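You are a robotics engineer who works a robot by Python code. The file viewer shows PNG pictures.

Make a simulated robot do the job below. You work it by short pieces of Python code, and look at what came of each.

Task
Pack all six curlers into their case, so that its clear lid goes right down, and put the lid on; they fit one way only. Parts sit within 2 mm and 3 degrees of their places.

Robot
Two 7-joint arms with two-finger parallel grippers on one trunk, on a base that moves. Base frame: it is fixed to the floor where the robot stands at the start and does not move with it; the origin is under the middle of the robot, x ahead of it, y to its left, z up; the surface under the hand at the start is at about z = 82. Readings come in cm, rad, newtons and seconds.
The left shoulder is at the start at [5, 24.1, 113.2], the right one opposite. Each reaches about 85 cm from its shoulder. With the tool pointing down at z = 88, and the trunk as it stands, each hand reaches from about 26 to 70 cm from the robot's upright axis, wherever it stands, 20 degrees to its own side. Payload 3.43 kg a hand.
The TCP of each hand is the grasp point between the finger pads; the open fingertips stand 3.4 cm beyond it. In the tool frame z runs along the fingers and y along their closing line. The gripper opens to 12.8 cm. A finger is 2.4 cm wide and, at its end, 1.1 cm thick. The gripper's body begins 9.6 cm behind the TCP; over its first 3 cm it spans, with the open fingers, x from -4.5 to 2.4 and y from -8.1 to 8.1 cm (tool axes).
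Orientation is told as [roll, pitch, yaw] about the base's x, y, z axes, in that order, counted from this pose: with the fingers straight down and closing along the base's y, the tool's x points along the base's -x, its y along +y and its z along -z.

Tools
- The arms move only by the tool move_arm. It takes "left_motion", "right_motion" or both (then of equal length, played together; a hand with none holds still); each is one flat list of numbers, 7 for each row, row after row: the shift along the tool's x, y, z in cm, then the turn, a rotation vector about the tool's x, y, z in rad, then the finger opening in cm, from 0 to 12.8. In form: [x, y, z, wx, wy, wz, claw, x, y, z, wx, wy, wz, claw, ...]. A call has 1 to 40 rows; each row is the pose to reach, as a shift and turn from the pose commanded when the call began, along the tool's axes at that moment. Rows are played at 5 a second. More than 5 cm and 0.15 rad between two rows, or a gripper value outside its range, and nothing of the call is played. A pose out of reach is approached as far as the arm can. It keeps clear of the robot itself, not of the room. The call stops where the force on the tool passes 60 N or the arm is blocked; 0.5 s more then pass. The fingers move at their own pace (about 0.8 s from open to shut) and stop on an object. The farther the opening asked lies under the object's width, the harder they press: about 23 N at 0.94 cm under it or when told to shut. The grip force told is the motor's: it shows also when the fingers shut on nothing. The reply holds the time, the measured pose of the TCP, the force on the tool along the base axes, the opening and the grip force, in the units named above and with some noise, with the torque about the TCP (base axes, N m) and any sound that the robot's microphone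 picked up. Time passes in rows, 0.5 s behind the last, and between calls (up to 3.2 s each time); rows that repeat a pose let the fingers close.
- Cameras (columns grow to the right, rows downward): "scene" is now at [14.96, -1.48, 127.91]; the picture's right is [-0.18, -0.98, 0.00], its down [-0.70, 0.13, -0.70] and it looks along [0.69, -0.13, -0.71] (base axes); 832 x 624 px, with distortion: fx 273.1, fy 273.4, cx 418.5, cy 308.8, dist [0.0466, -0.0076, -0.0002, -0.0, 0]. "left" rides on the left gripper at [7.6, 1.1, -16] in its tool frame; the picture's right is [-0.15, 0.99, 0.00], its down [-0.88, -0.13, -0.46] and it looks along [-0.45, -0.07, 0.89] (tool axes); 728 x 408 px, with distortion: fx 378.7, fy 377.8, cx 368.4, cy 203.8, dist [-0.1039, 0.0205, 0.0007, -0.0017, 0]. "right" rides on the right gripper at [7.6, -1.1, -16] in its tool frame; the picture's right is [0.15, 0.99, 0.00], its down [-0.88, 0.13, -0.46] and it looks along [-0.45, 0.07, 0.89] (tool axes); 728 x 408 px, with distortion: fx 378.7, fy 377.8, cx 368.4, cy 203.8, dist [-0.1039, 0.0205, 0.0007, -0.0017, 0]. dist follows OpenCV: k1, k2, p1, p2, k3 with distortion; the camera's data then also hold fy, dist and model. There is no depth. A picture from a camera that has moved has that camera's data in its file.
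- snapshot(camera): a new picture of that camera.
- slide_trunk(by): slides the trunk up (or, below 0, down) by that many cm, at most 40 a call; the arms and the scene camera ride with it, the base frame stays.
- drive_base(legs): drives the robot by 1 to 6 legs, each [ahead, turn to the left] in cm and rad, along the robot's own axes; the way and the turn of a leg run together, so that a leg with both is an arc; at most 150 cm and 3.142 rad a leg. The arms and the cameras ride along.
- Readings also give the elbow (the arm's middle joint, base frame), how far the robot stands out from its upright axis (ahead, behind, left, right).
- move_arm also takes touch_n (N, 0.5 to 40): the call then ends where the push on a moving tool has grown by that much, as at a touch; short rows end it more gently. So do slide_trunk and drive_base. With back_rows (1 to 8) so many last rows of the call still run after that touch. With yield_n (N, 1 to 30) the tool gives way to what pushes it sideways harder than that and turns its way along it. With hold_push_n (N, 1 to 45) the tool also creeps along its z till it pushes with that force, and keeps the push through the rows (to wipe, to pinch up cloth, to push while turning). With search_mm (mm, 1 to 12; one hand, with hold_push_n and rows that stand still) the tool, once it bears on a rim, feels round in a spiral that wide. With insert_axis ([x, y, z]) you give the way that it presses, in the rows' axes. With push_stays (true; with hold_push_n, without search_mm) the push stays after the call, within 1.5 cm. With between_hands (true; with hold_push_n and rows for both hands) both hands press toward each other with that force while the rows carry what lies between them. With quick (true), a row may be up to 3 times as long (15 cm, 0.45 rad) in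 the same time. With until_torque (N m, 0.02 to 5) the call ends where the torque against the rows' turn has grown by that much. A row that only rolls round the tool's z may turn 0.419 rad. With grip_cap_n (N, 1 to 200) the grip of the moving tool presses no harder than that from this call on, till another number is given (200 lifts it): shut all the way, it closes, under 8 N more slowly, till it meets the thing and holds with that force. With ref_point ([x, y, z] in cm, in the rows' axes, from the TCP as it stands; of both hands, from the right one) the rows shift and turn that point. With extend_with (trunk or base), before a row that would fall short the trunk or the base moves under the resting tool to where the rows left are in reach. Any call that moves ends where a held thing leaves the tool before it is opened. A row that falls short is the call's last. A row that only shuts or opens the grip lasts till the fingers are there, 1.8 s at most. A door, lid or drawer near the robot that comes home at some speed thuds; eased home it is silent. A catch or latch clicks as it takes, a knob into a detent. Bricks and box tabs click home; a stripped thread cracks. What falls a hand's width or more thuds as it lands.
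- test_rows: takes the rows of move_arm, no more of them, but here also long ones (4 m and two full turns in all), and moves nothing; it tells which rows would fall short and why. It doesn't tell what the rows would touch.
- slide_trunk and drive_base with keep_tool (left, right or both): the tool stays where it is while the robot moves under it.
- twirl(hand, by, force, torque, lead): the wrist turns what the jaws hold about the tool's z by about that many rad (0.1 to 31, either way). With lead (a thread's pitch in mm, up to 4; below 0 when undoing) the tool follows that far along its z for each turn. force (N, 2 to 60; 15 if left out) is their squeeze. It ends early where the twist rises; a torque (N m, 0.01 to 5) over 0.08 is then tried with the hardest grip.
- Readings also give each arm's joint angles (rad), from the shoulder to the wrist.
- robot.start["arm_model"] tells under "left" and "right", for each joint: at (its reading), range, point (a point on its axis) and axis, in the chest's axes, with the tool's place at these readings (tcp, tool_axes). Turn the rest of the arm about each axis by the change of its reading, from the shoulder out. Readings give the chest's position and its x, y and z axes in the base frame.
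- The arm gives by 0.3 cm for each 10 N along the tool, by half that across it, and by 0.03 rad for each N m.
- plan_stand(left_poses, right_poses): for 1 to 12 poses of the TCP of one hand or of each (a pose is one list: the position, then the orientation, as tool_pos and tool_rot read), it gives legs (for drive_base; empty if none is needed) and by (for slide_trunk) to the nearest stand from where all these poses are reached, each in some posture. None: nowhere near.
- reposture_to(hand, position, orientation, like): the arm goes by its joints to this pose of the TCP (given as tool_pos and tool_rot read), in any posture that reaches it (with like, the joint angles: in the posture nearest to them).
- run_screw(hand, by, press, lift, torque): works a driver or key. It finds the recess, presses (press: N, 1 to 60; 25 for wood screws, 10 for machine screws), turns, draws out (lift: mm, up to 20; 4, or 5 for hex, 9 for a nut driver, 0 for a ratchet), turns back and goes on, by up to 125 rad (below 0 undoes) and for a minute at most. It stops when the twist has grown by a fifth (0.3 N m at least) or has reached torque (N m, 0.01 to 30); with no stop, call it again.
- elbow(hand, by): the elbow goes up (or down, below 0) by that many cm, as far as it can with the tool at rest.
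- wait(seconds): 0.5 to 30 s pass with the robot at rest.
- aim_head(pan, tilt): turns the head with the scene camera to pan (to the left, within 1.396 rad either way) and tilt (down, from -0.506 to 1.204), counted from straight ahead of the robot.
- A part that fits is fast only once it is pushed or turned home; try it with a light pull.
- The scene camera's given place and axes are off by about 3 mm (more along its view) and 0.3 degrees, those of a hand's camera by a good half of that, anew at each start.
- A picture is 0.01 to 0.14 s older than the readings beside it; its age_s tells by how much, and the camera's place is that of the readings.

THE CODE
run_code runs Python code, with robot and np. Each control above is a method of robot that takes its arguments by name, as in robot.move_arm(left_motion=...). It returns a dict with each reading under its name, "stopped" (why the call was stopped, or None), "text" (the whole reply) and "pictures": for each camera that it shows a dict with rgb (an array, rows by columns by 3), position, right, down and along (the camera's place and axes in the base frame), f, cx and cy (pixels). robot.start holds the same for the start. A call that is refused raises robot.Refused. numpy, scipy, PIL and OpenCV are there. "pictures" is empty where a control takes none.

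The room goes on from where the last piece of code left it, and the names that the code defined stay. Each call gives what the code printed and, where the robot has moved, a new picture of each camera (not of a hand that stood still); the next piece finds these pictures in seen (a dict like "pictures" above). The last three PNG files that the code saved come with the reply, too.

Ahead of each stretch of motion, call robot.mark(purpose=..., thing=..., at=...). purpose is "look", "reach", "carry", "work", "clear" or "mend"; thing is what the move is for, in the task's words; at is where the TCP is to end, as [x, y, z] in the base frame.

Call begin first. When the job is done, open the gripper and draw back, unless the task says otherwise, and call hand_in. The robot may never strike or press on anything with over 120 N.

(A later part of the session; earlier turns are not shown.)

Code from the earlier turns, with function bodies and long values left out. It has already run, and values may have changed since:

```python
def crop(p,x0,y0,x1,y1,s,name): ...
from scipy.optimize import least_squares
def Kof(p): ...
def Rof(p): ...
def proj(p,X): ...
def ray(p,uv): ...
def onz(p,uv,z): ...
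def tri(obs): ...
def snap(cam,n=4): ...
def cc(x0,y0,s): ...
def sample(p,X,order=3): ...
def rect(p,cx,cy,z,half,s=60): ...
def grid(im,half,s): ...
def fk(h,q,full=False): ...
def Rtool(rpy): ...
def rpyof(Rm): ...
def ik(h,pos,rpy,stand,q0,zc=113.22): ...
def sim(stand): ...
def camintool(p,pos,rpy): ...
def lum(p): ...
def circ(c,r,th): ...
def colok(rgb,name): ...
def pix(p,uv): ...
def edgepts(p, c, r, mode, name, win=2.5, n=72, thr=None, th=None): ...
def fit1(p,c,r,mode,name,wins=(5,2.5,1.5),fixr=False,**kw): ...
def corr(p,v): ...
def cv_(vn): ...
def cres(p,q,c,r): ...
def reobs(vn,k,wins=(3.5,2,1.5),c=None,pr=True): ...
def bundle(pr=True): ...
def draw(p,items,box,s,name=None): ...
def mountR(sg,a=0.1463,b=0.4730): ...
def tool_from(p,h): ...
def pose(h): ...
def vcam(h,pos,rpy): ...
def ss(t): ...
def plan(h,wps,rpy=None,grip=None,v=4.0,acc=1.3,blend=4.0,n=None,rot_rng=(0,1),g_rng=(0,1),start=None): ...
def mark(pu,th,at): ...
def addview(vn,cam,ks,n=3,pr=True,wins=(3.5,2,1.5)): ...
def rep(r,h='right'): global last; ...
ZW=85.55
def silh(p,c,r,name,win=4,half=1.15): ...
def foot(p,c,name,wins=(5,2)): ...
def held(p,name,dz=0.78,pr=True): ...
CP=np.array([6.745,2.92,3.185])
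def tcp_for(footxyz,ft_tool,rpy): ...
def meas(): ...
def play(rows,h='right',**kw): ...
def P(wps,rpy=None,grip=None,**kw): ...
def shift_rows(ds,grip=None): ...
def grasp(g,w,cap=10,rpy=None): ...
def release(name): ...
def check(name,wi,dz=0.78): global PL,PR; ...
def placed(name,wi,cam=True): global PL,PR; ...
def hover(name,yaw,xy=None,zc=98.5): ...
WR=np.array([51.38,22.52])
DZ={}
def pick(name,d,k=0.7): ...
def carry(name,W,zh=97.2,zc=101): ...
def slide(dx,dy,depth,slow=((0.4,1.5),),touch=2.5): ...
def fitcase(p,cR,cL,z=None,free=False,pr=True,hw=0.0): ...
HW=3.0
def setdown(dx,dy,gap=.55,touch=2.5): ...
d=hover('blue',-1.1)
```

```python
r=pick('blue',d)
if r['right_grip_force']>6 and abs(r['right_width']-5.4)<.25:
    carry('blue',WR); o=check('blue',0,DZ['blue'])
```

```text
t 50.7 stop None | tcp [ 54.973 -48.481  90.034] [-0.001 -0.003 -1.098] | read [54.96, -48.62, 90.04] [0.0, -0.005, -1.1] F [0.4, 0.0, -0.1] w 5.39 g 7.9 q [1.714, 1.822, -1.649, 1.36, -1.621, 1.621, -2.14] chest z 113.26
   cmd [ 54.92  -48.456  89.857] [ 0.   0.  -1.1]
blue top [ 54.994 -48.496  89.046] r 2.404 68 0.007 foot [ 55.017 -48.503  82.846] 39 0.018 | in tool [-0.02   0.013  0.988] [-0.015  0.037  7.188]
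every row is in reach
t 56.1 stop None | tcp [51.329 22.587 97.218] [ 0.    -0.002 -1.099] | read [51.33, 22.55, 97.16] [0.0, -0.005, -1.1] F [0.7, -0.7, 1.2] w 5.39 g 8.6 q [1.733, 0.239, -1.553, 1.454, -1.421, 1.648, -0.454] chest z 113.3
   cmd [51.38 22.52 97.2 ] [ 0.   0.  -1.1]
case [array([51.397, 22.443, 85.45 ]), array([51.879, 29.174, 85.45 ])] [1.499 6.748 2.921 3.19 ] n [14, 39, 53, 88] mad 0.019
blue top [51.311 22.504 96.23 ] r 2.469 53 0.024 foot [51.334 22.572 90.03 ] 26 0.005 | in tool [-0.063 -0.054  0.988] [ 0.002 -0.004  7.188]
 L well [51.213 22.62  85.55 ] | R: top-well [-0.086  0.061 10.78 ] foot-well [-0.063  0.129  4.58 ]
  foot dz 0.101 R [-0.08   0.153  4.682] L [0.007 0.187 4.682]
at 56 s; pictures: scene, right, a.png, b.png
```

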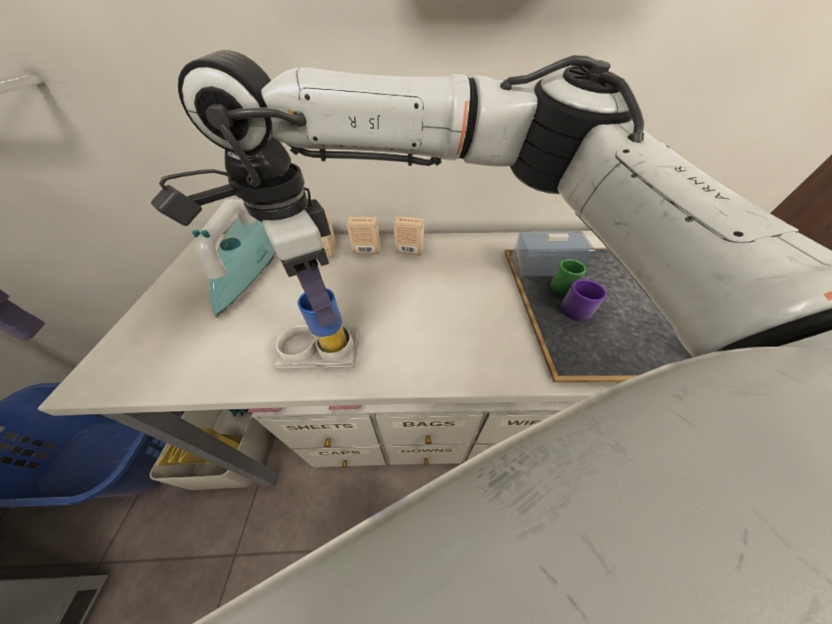

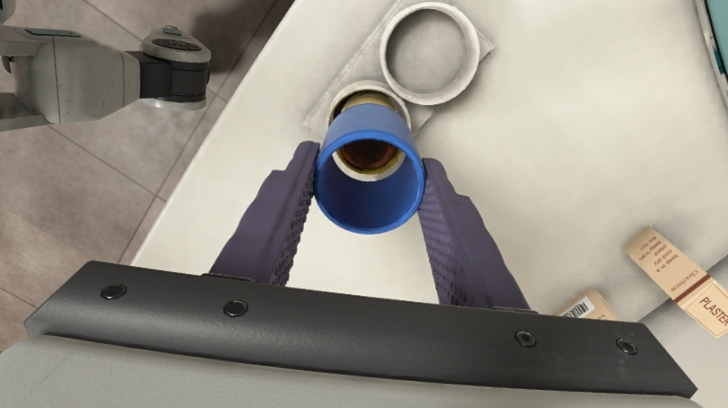

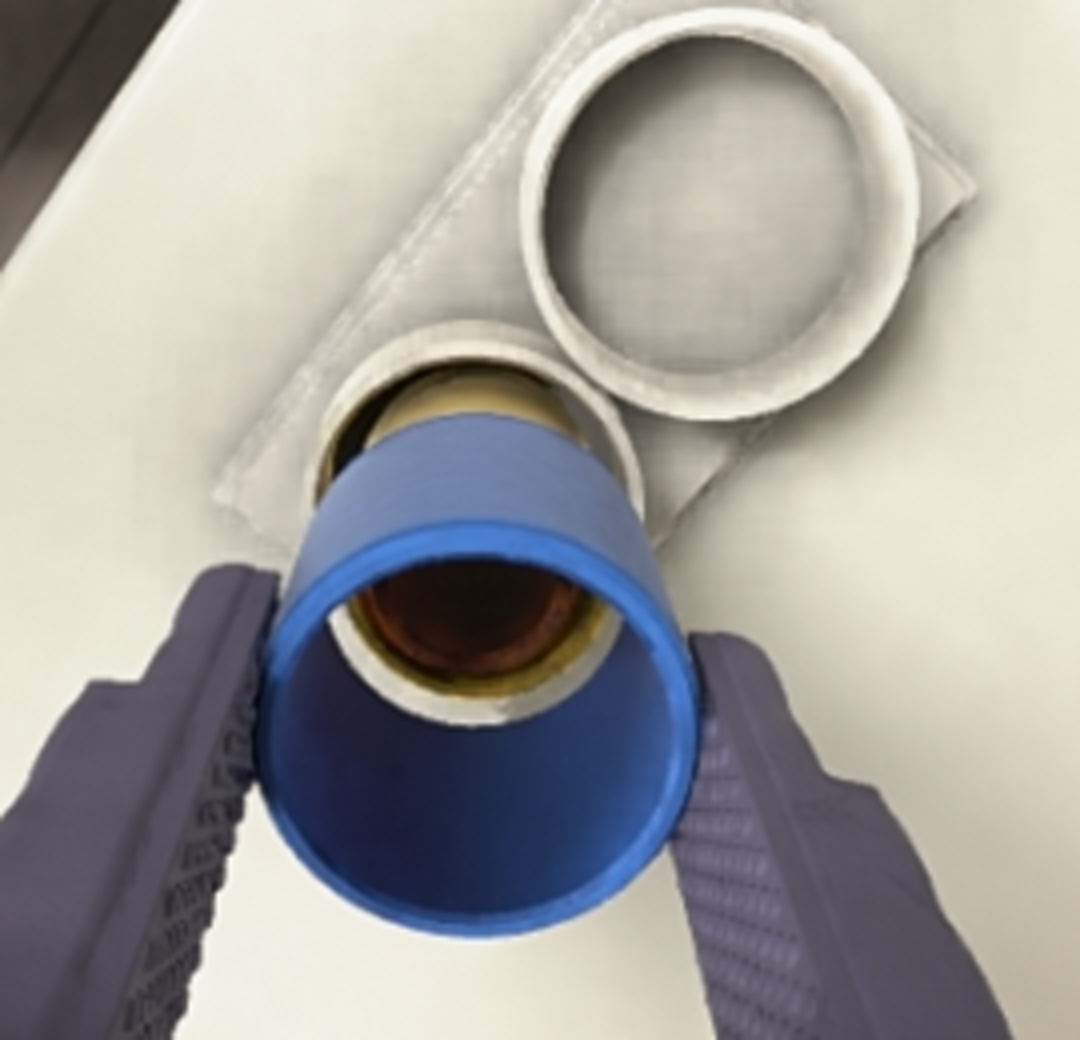

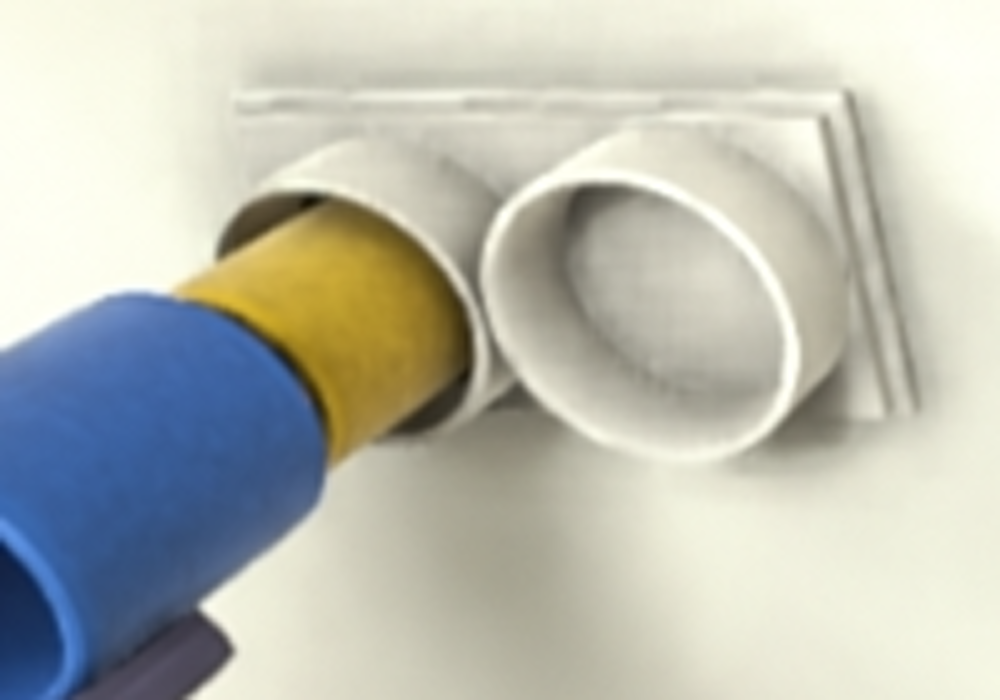

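```python
r=slide(.02,-.05,4.1)
o=check('blue',0,DZ['blue'])
```

```text
t 58.9 stop None | tcp [51.284 22.456 93.092] [-0.    -0.004 -1.099] | read [51.35, 22.37, 93.08] [0.001, -0.005, -1.1] F [0.1, -0.5, 0.2] w 5.39 g 8.8 q [1.669, 0.251, -1.593, 1.484, -1.477, 1.585, -0.445] chest z 113.3
   cmd [51.4  22.47 93.1 ] [ 0.   0.  -1.1]
case [array([51.252, 22.51 , 85.45 ]), array([51.733, 29.24 , 85.45 ])] [1.5   6.747 2.922 3.188] n [1, 23, 56, 77] mad 0.017
blue top [51.304 22.445 92.104] r 2.409 48 0.01 foot [51.268 22.338 85.904] 24 0.016 | in tool [-0.015  0.013  0.988] [-0.067 -0.065  7.188]
 L well [51.211 22.62  85.55 ] | R: top-well [ 0.052 -0.065  6.654] foot-well [ 0.016 -0.171  0.454]
  top dz 0.071 R [ 0.038 -0.046  6.725] L [ 0.101 -0.022  6.725]
  foot dz 0.047 R [ 0.007 -0.159  0.501] L [ 0.133 -0.113  0.501]
at 59 s; pictures: scene, right, a.png, b.png
```

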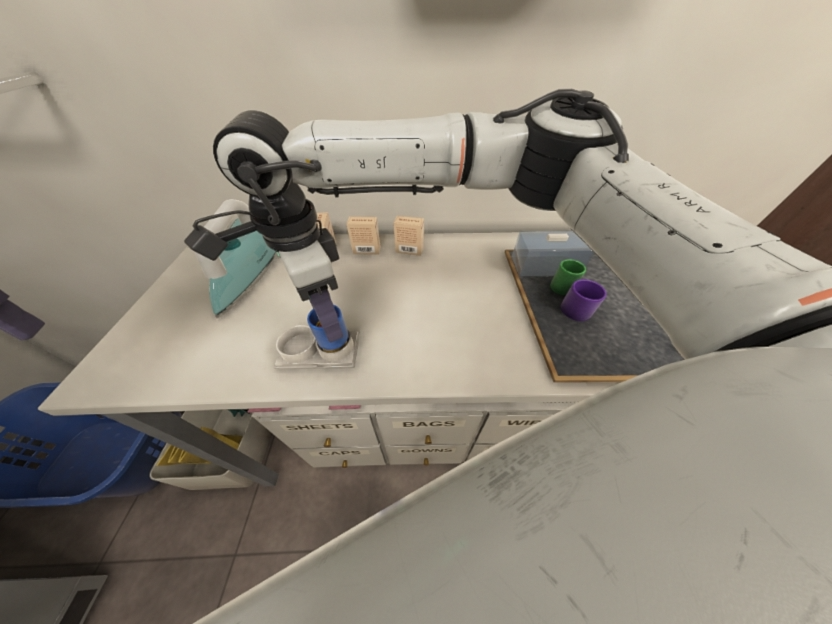

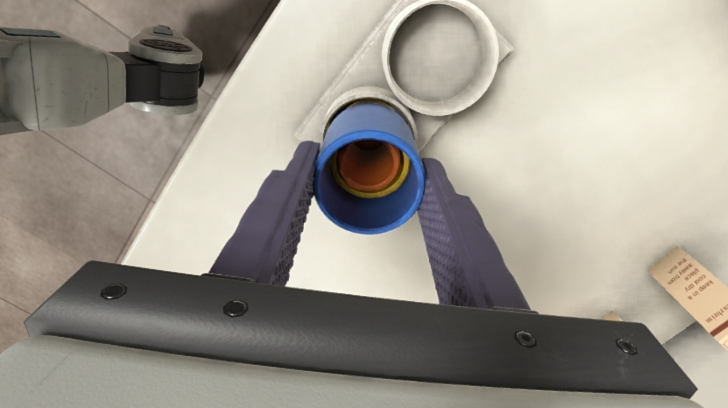

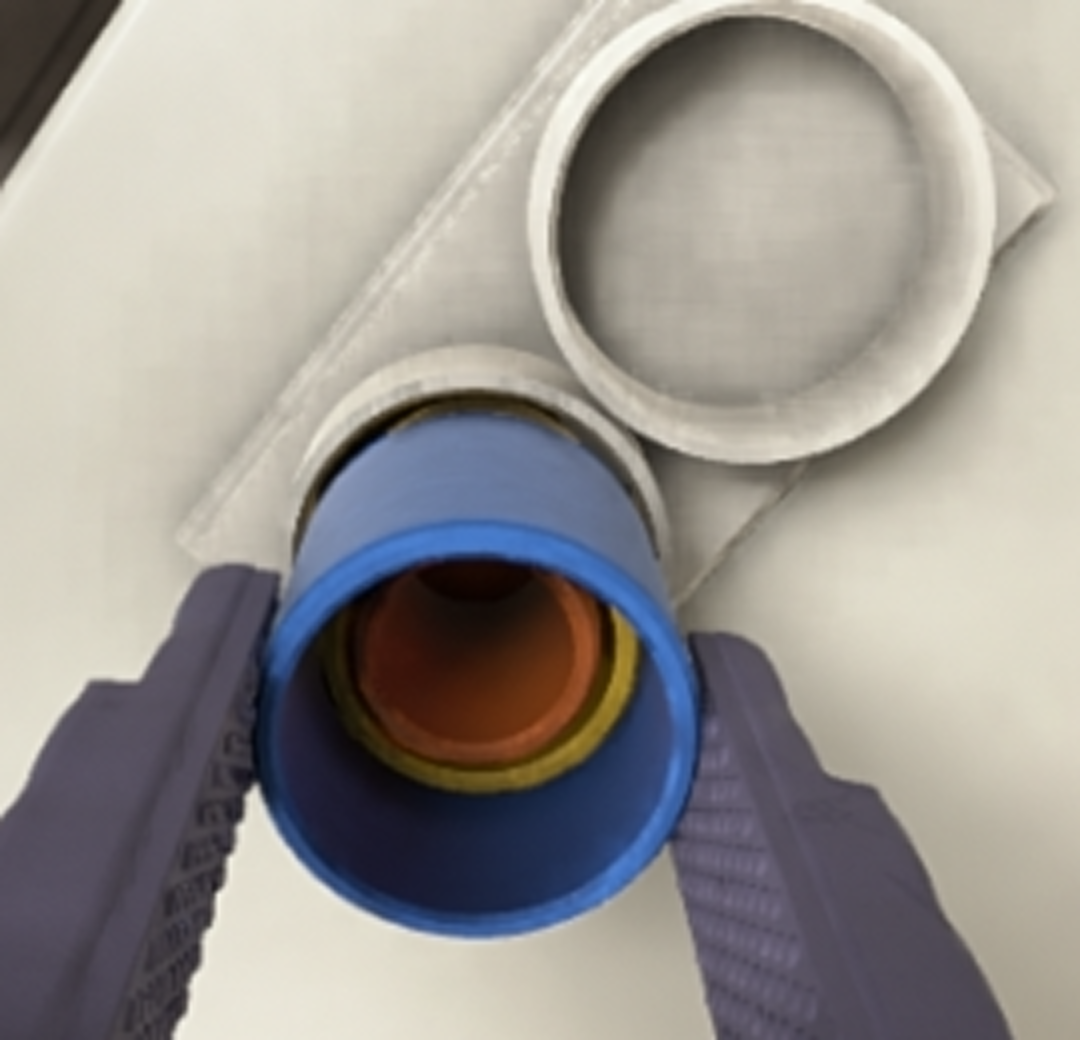

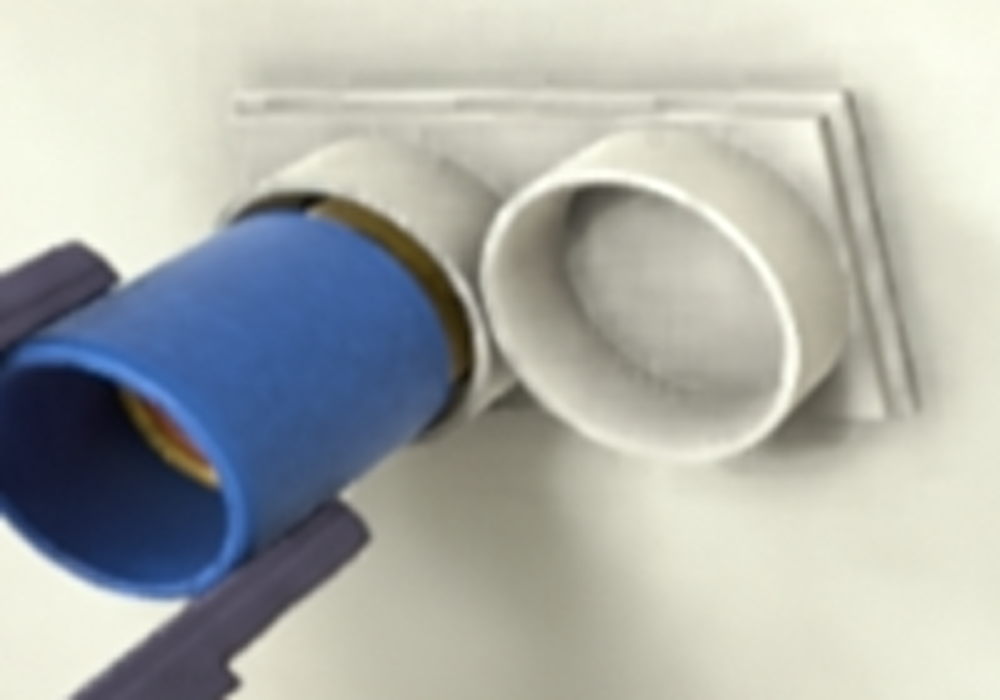

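```python
zs=[.15,.35,.55,.75,1.0,1.35,1.75,2.15,2.45,2.65,2.8,2.92,3.04,3.16,3.28,3.4]
r=play(shift_rows([[-.06,.06,-z] for z in zs]),touch_n=3)
o=check('blue',0,DZ['blue'])
```

```text
t 60.7 stop stopped in row 6 (right hand): the force on the tool changed by as much as was asked; the commanded pose now lies on the row's line, as far along as the tool got | tcp [51.358 22.602 92.188] [-0.    -0.002 -1.097] | read [51.3, 22.6, 92.47] [0.0, -0.003, -1.1] F [-0.3, 0.9, -0.6] w 5.39 g 8.5 q [1.656, 0.248, -1.6, 1.484, -1.487, 1.571, -0.443] chest z 113.3
  !! stopped in row 6 (right hand): the force on the tool changed by as much as was asked; the commanded pose now lies on the row's line, as far along as the tool got
   cmd [51.319 22.601 92.376] [ 0.   0.  -1.1]
case [array([51.335, 22.566, 85.45 ]), array([51.815, 29.296, 85.45 ])] [1.5   6.747 2.922 3.185] n [23, 61, 83] mad 0.009
blue top [51.379 22.595 91.2  ] r 2.407 50 0.01 foot [51.25  22.649 85.   ] 33 0.018 | in tool [-0.014  0.016  0.988] [ 0.108 -0.072  7.188]
 L well [51.178 22.657 85.55 ] | R: top-well [0.044 0.029 5.75 ] foot-well [-0.085  0.083 -0.45 ]
  top dz 0.217 R [0.001 0.09  5.968] L [0.022 0.097 5.968]
at 61 s; pictures: scene, right, a.png, b.png
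```

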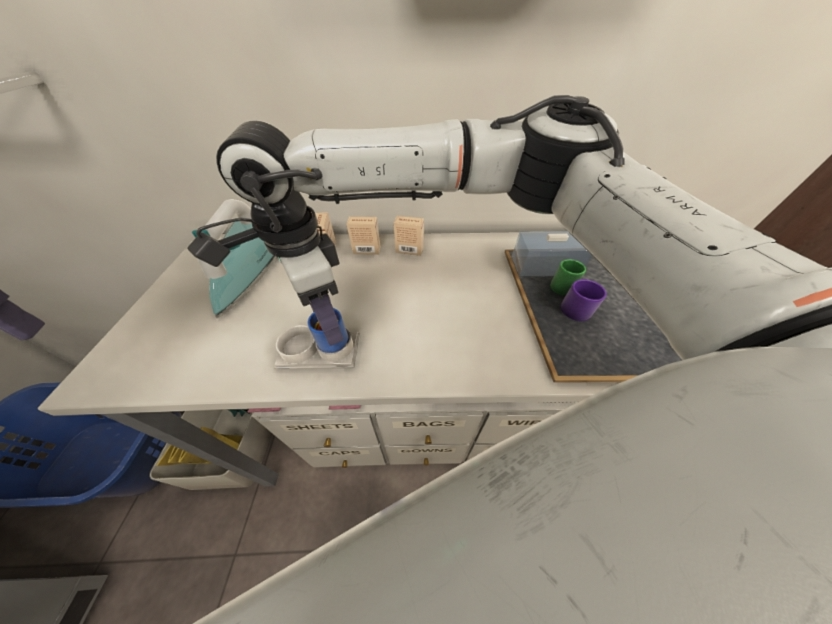

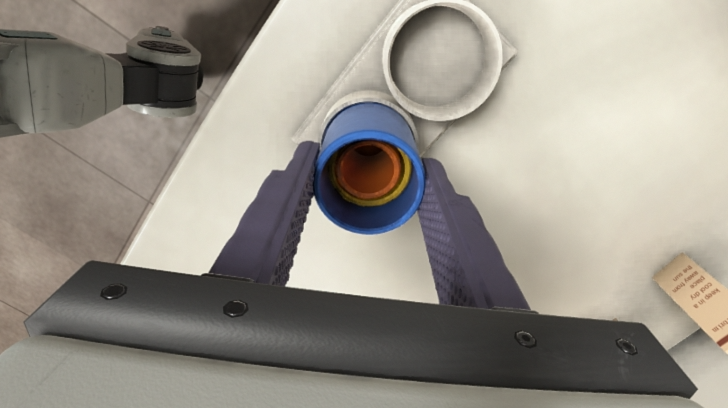

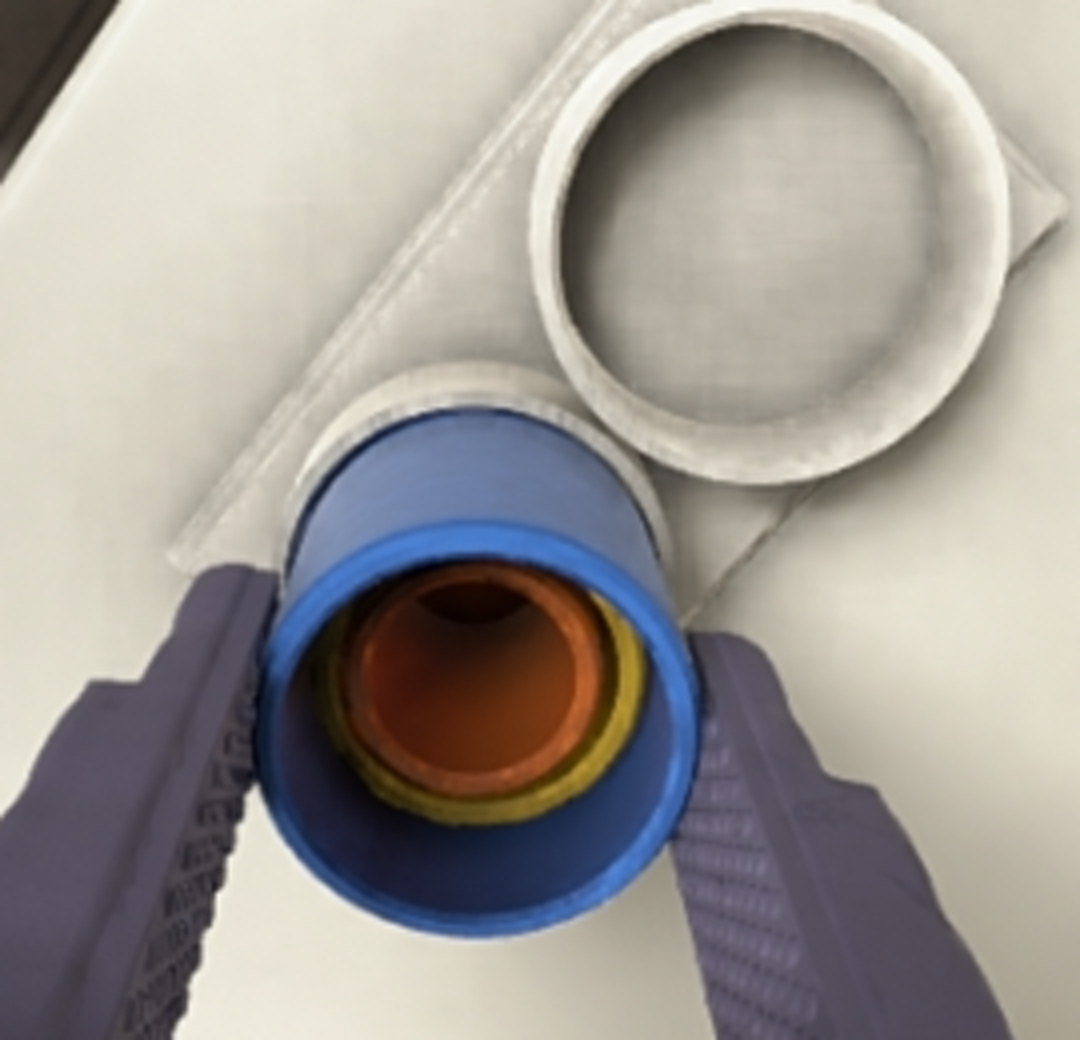

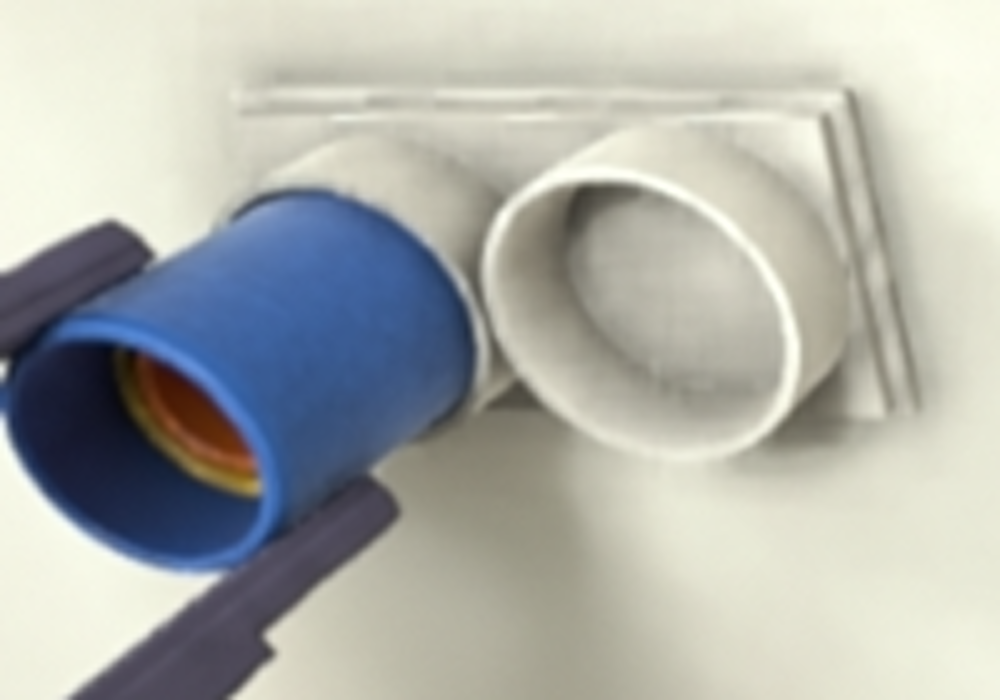

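```python
zs=[.1,.25,.45,.7,1.0,1.35,1.65,1.9,2.08,2.2,2.32,2.44,2.56,2.68]
r=play(shift_rows([[.04,-.06,-z] for z in zs]),touch_n=4)
o=check('blue',0,DZ['blue'])
```

```text
t 63.8 stop stopped in row 13 (right hand): the force on the tool changed by as much as was asked; the commanded pose now lies on the row's line, as far along as the tool got | tcp [51.321 22.607 90.077] [-0.001 -0.002 -1.098] | read [51.28, 22.49, 90.12] [0.0, -0.003, -1.1] F [-0.3, 0.6, 1.0] w 5.39 g 8.0 q [1.621, 0.25, -1.623, 1.487, -1.518, 1.538, -0.442] chest z 113.29
  !! stopped in row 13 (right hand): the force on the tool changed by as much as was asked; the commanded pose now lies on the row's line, as far along as the tool got
   cmd [51.294 22.529 90.106] [ 0.   0.  -1.1]
case [array([51.253, 22.632, 85.45 ]), array([51.733, 29.362, 85.45 ])] [1.5   6.747 2.922 3.186] n [21, 52, 78] mad 0.01
blue top [51.316 22.616 89.089] r 2.426 70 0.019 foot [51.359 22.251 82.889] 30 0.023 | in tool [0.012 0.001 0.988] [-0.318 -0.117  7.189]
 L well [51.178 22.664 85.55 ] | R: top-well [ 0.062 -0.016  3.639] foot-well [ 0.106 -0.381 -2.561]
  top dz 0.074 R [0.047 0.007 3.713] L [0.056 0.01  3.713]
at 64 s; pictures: scene, right, a.png, b.png
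```

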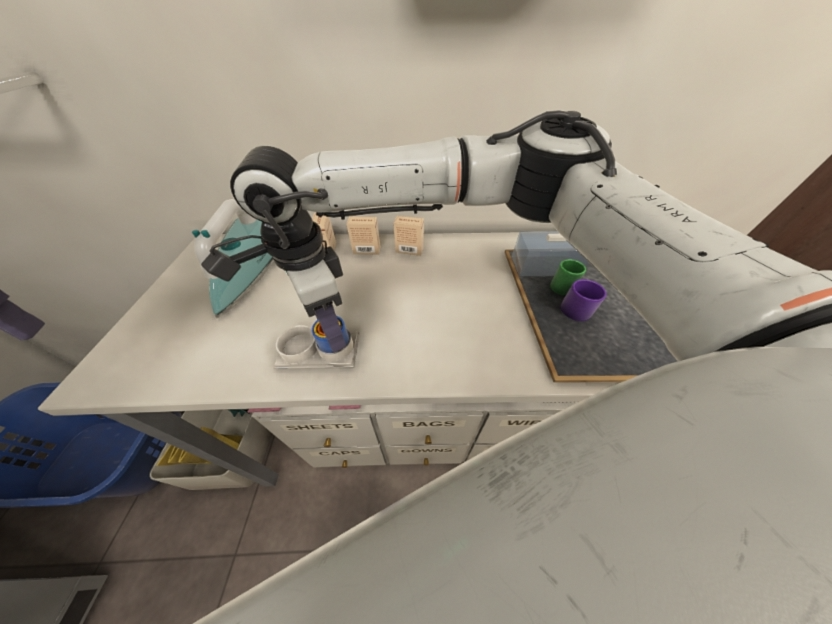

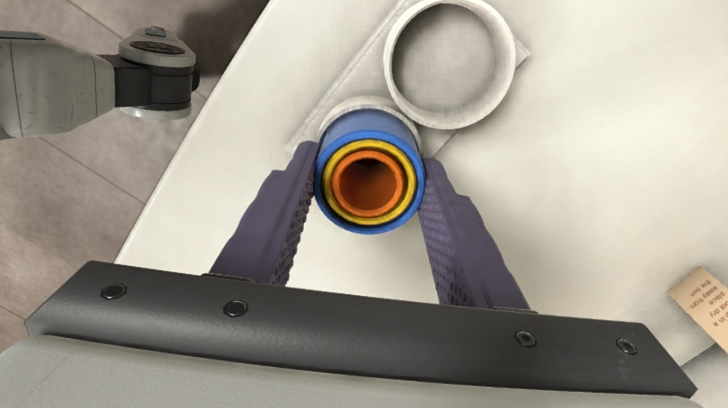

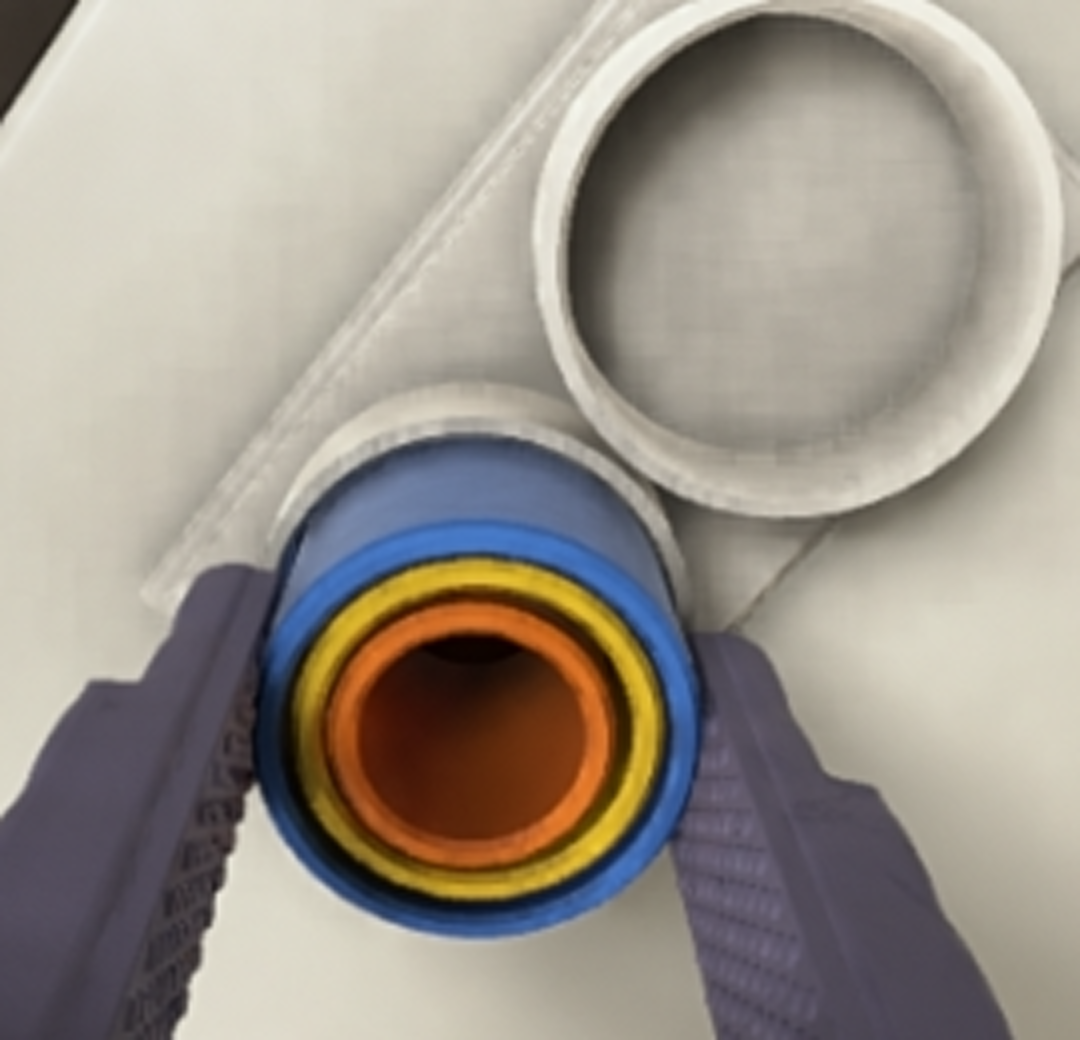

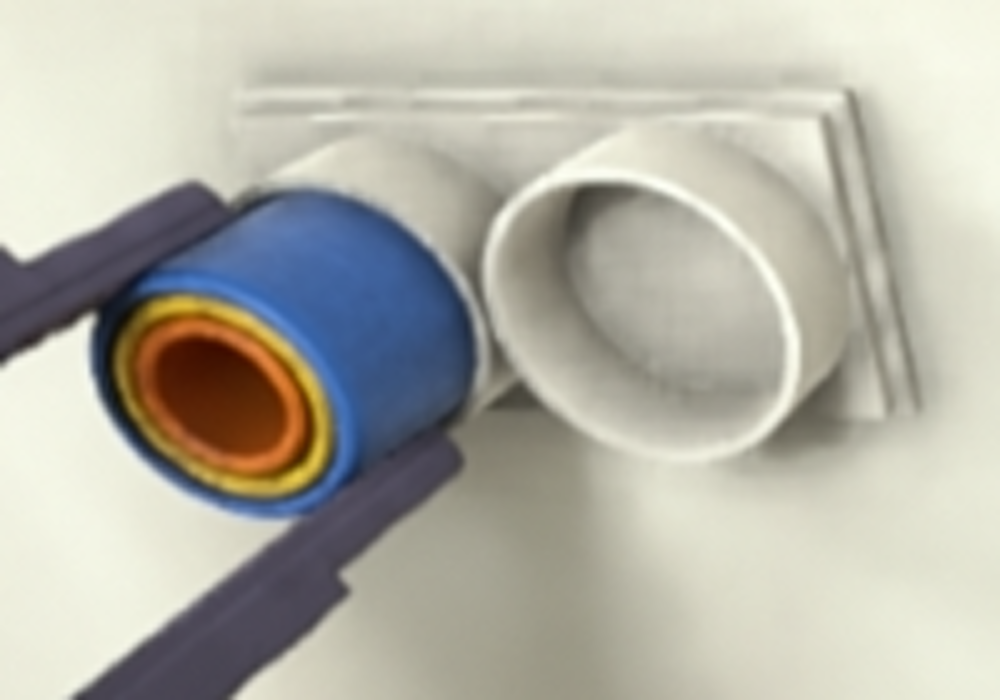

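```python
release('blue'); placed(['orange','yellow','blue'],0); E3=PR
WR=np.array([51.33,22.57]); WL=WR+6.745*np.array([np.cos(1.5),np.sin(1.5)])
d=hover('pink',-1.1,np.array([42.48,-45.85]))
```

```text
t 65.6 stop None | tcp [51.371 22.366 94.939] [-0.001 -0.003 -1.097] | read [51.34, 22.46, 95.03] [0.0, -0.003, -1.1] F [-0.7, -0.4, -0.8] w 6.89 g 0.1 q [1.696, 0.248, -1.569, 1.473, -1.454, 1.618, -0.45] chest z 113.3
   cmd [51.294 22.529 95.106] [ 0.   0.  -1.1]
orange L (array([ 0.016, -0.008,  3.75 ]), 72) R (array([-0.04 ,  0.032,  3.75 ]), np.float64(1.389), 59)
yellow L (array([0.039, 0.01 , 3.75 ]), 72) R (array([-0.021,  0.087,  3.75 ]), np.float64(1.909), 64)
blue L (array([0.05 , 0.017, 3.75 ]), 37) R (array([0.016, 0.026, 3.75 ]), np.float64(2.419), 71)
case in L [array([51.182, 22.666, 85.55 ]), array([51.641, 29.396, 85.55 ])]
every row is in reach
t 70.3 stop None | tcp [ 42.395 -45.766  94.582] [ 0.005  0.002 -1.096] | read [42.4, -45.9, 94.62] [0.002, 0.002, -1.097] F [0.5, 0.4, -0.2] w 6.28 g 0.0 q [1.4, 2.243, -1.356, 1.833, -1.445, 1.62, -2.075] chest z 113.04
   cmd [ 42.48 -45.85  94.5 ] [ 0.   0.  -1.1]
pink [ 42.406 -45.837  89.03 ] 1.644 62 0.01 offset [ 0.011 -0.072 -5.552]
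at 70 s; pictures: scene, right, a.png, b.png
```

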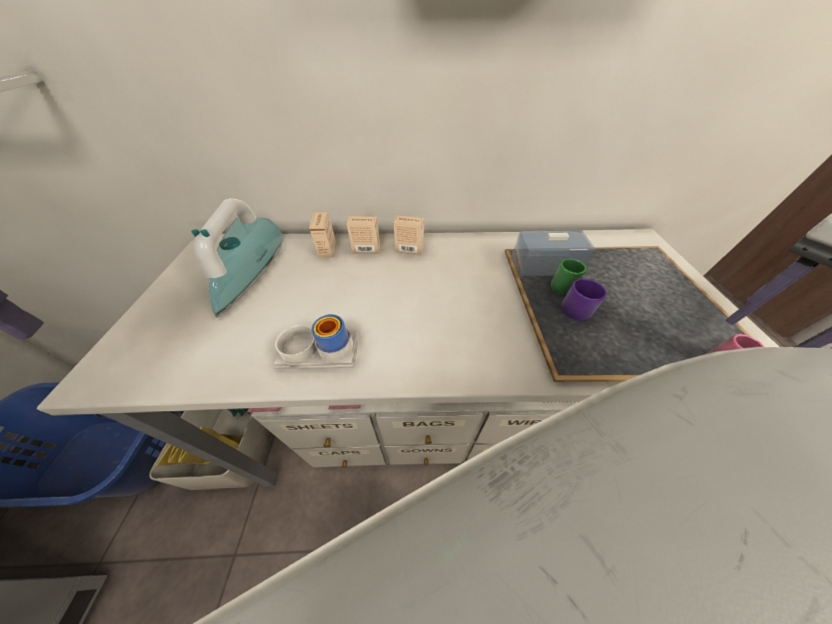

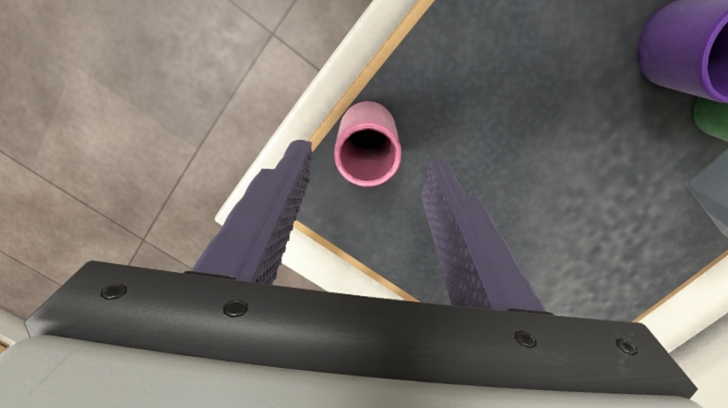

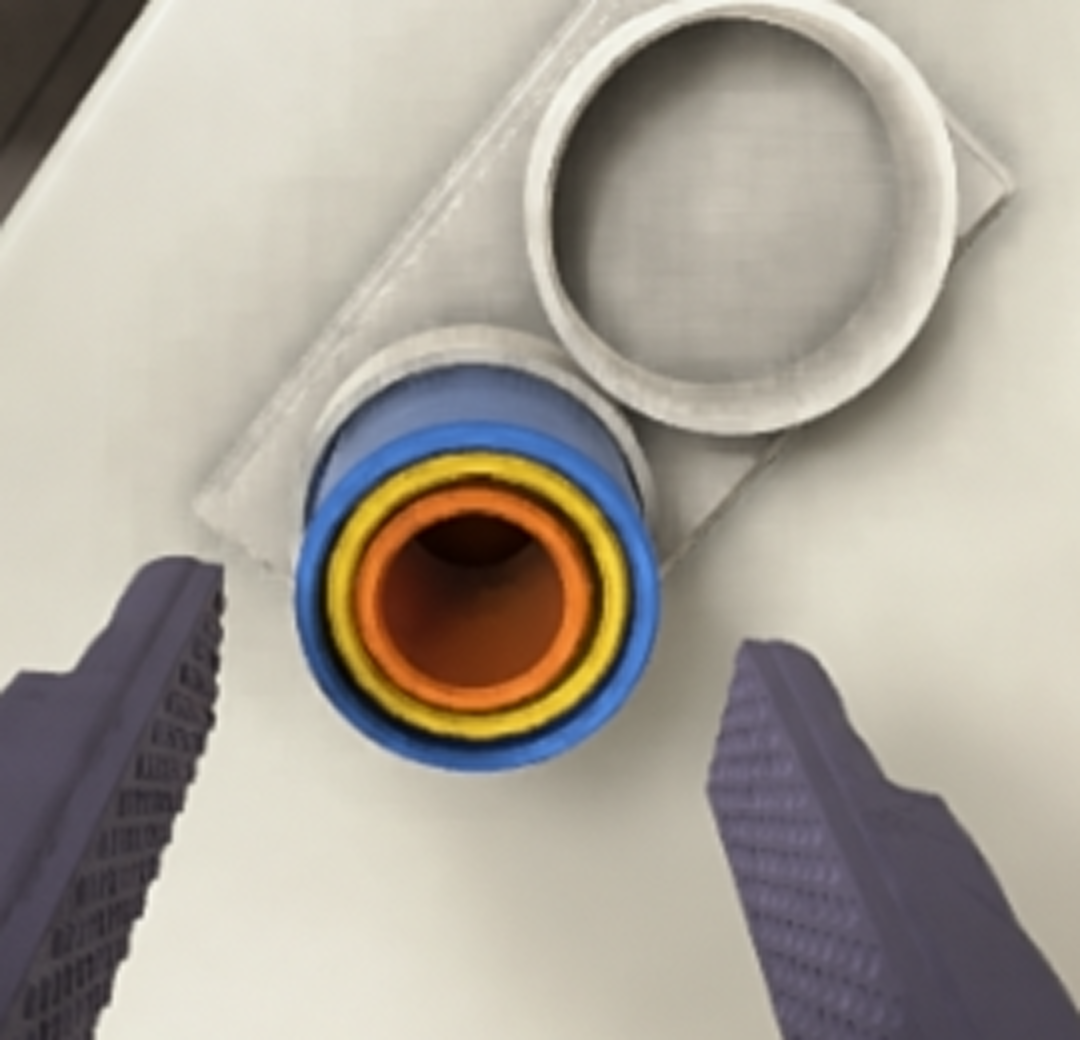

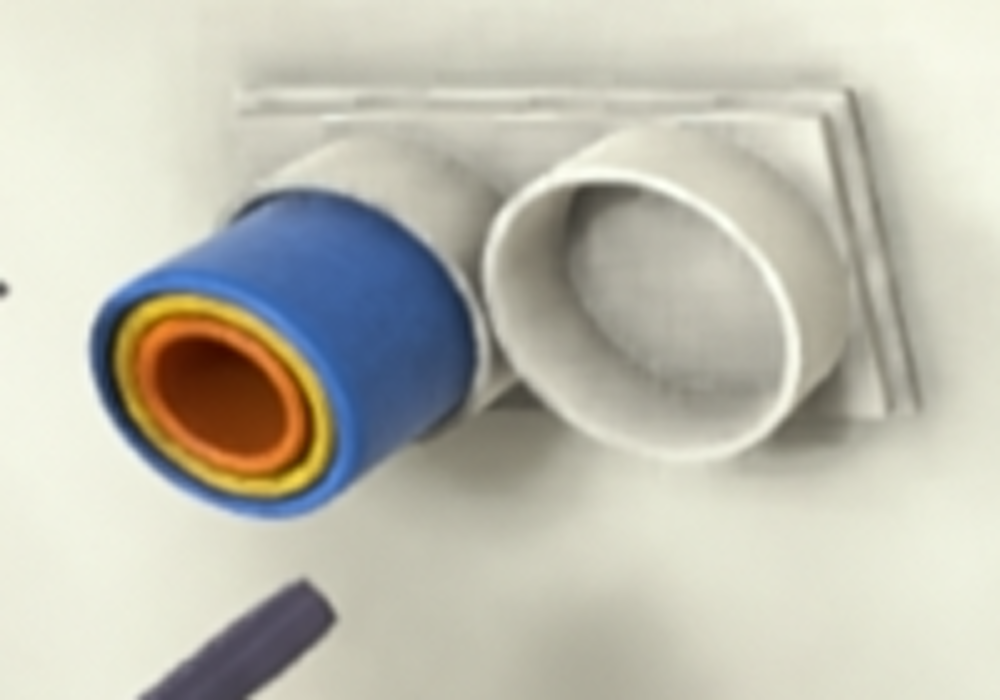

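```python
r=pick('pink',d)
if r['right_grip_force']>6 and abs(r['right_width']-3.9)<.25:
    carry('pink',WL,zh=93.8); o=check('pink',1,DZ['pink'])
```

```text
t 73.4 stop None | tcp [ 42.523 -45.864  89.798] [ 0.002  0.002 -1.098] | read [42.46, -45.92, 89.86] [0.002, 0.002, -1.097] F [-0.2, 0.2, 0.2] w 3.93 g 9.1 q [1.456, 2.232, -1.545, 1.843, -1.517, 1.491, -2.07] chest z 113.62
   cmd [ 42.488 -45.9    89.743] [ 0.   0.  -1.1]
pink top [ 42.551 -45.874  89.009] r 1.648 64 0.008 foot [ 42.537 -45.875  82.809] 38 0.006 | in tool [-0.024  0.019  0.789] [-0.029 -0.007  6.989]
every row is in reach
t 78.9 stop None | tcp [51.766 29.357 93.635] [ 0.001 -0.002 -1.098] | read [51.67, 29.38, 93.75] [0.001, -0.002, -1.099] F [0.3, -0.3, 0.6] w 3.93 g 8.2 q [1.653, 0.01, -1.555, 1.159, -1.504, 1.62, -0.527] chest z 113.31
   cmd [51.807 29.298 93.8  ] [ 0.   0.  -1.1]
case [array([51.333, 22.55 , 85.45 ]), array([51.81 , 29.278, 85.45 ])] [1.5   6.745 2.922 3.184] n [34, 41] mad 0.009
pink top [51.735 29.281 92.845] r 1.726 50 0.025 foot [51.779 29.327 86.645] 34 0.007 | in tool [-0.053 -0.063  0.789] [-0.02  -0.009  6.989]
 L well [51.651 29.394 85.55 ] | R: top-well [-0.074  0.003  7.395] foot-well [-0.03   0.049  1.195]
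  top dz 0.03 R [-0.08   0.01   7.425] L [0.019 0.064 7.425]
  foot dz 0.153 R [-0.059  0.089  1.349] L [-0.062  0.088  1.349]
at 79 s; pictures: scene, right, a.png, b.png
```

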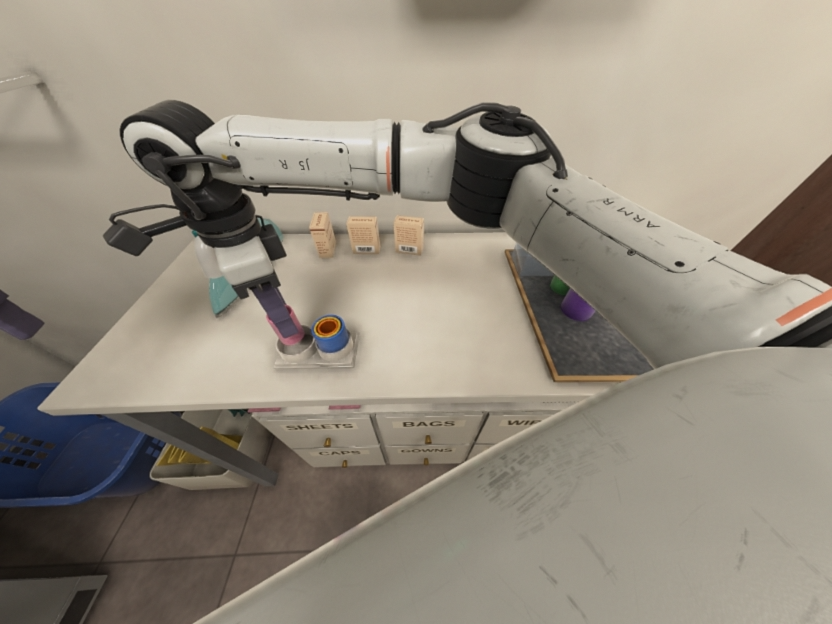

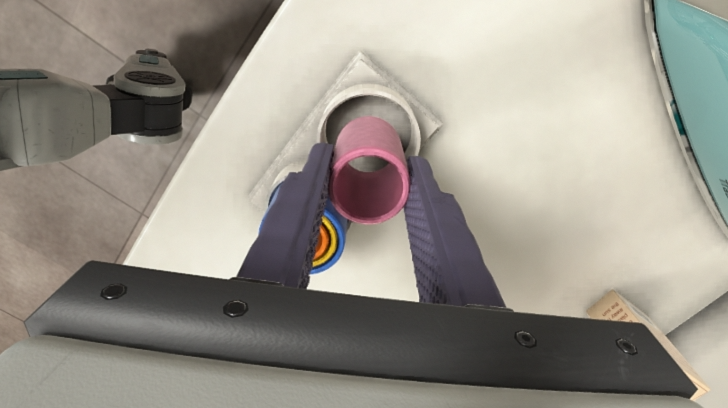

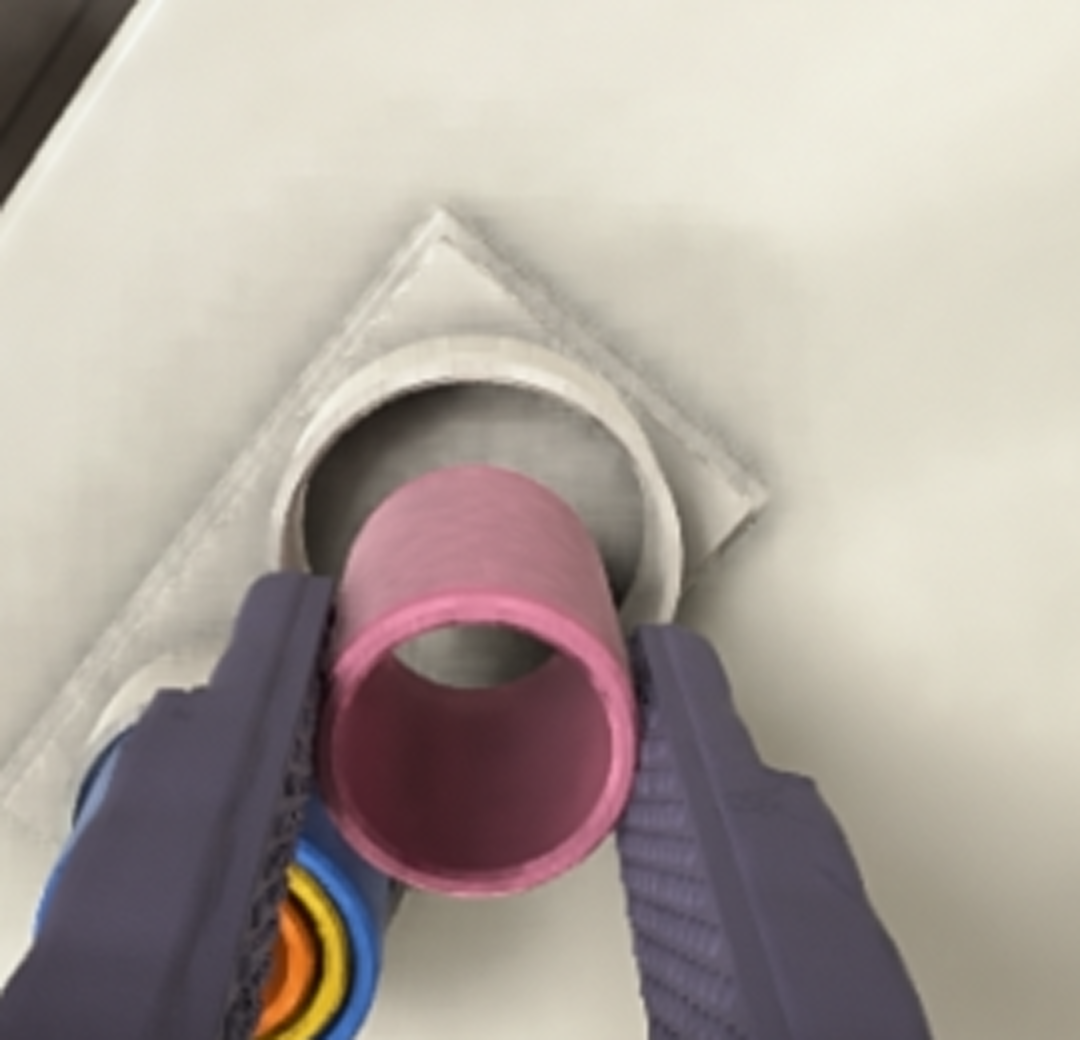

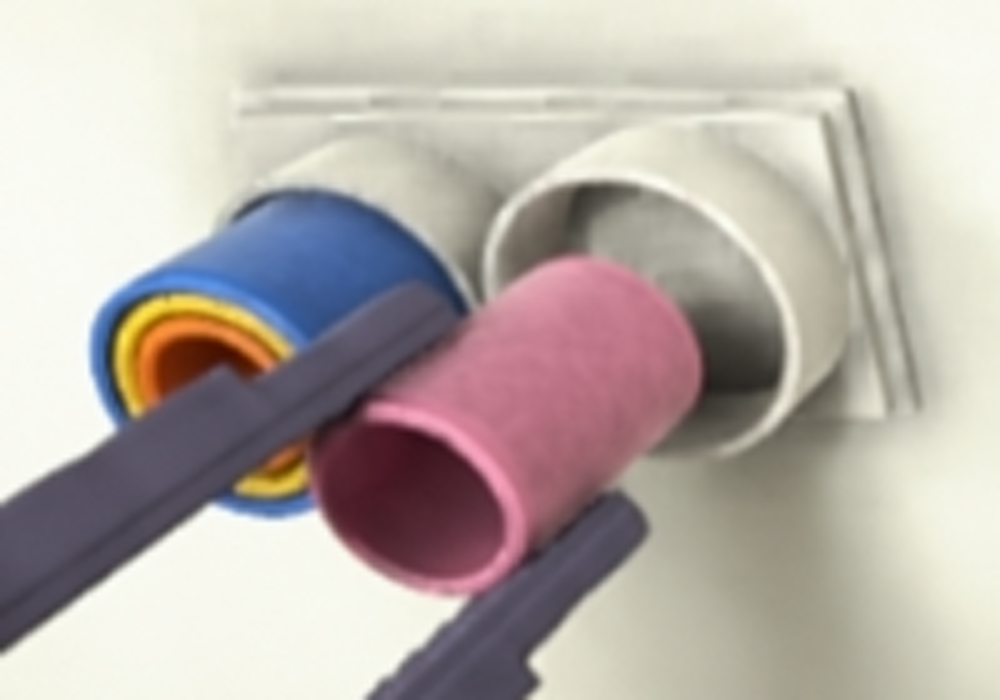

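```python
r=play(shift_rows([[0,0,-z] for z in (.3,1.0,1.9,2.6,3.05,3.2)]))
o=check('pink',1,DZ['pink'])
```

```text
t 80.6 stop None | tcp [51.837 29.261 90.556] [ 0.003 -0.002 -1.099] | read [51.72, 29.18, 90.54] [0.001, -0.002, -1.099] F [-0.1, -0.4, -0.3] w 3.93 g 8.7 q [1.602, 0.019, -1.587, 1.173, -1.538, 1.569, -0.524] chest z 113.31
   cmd [51.807 29.298 90.6  ] [ 0.   0.  -1.1]
case [array([51.347, 22.567, 85.45 ]), array([51.824, 29.296, 85.45 ])] [1.5   6.745 2.922 3.184] n [1, 31, 28] mad 0.009
pink top [51.86  29.258 89.766] r 1.653 58 0.008 foot [51.858 29.23  83.566] 39 0.006 | in tool [-0.011  0.017  0.789] [-0.026 -0.018  6.989]
 L well [51.64  29.396 85.55 ] | R: top-well [ 0.036 -0.037  4.316] foot-well [ 0.033 -0.066 -1.884]
  top dz 0.035 R [ 0.029 -0.027  4.351] L [ 0.066 -0.007  4.351]
at 81 s; pictures: scene, right, a.png, b.png
```

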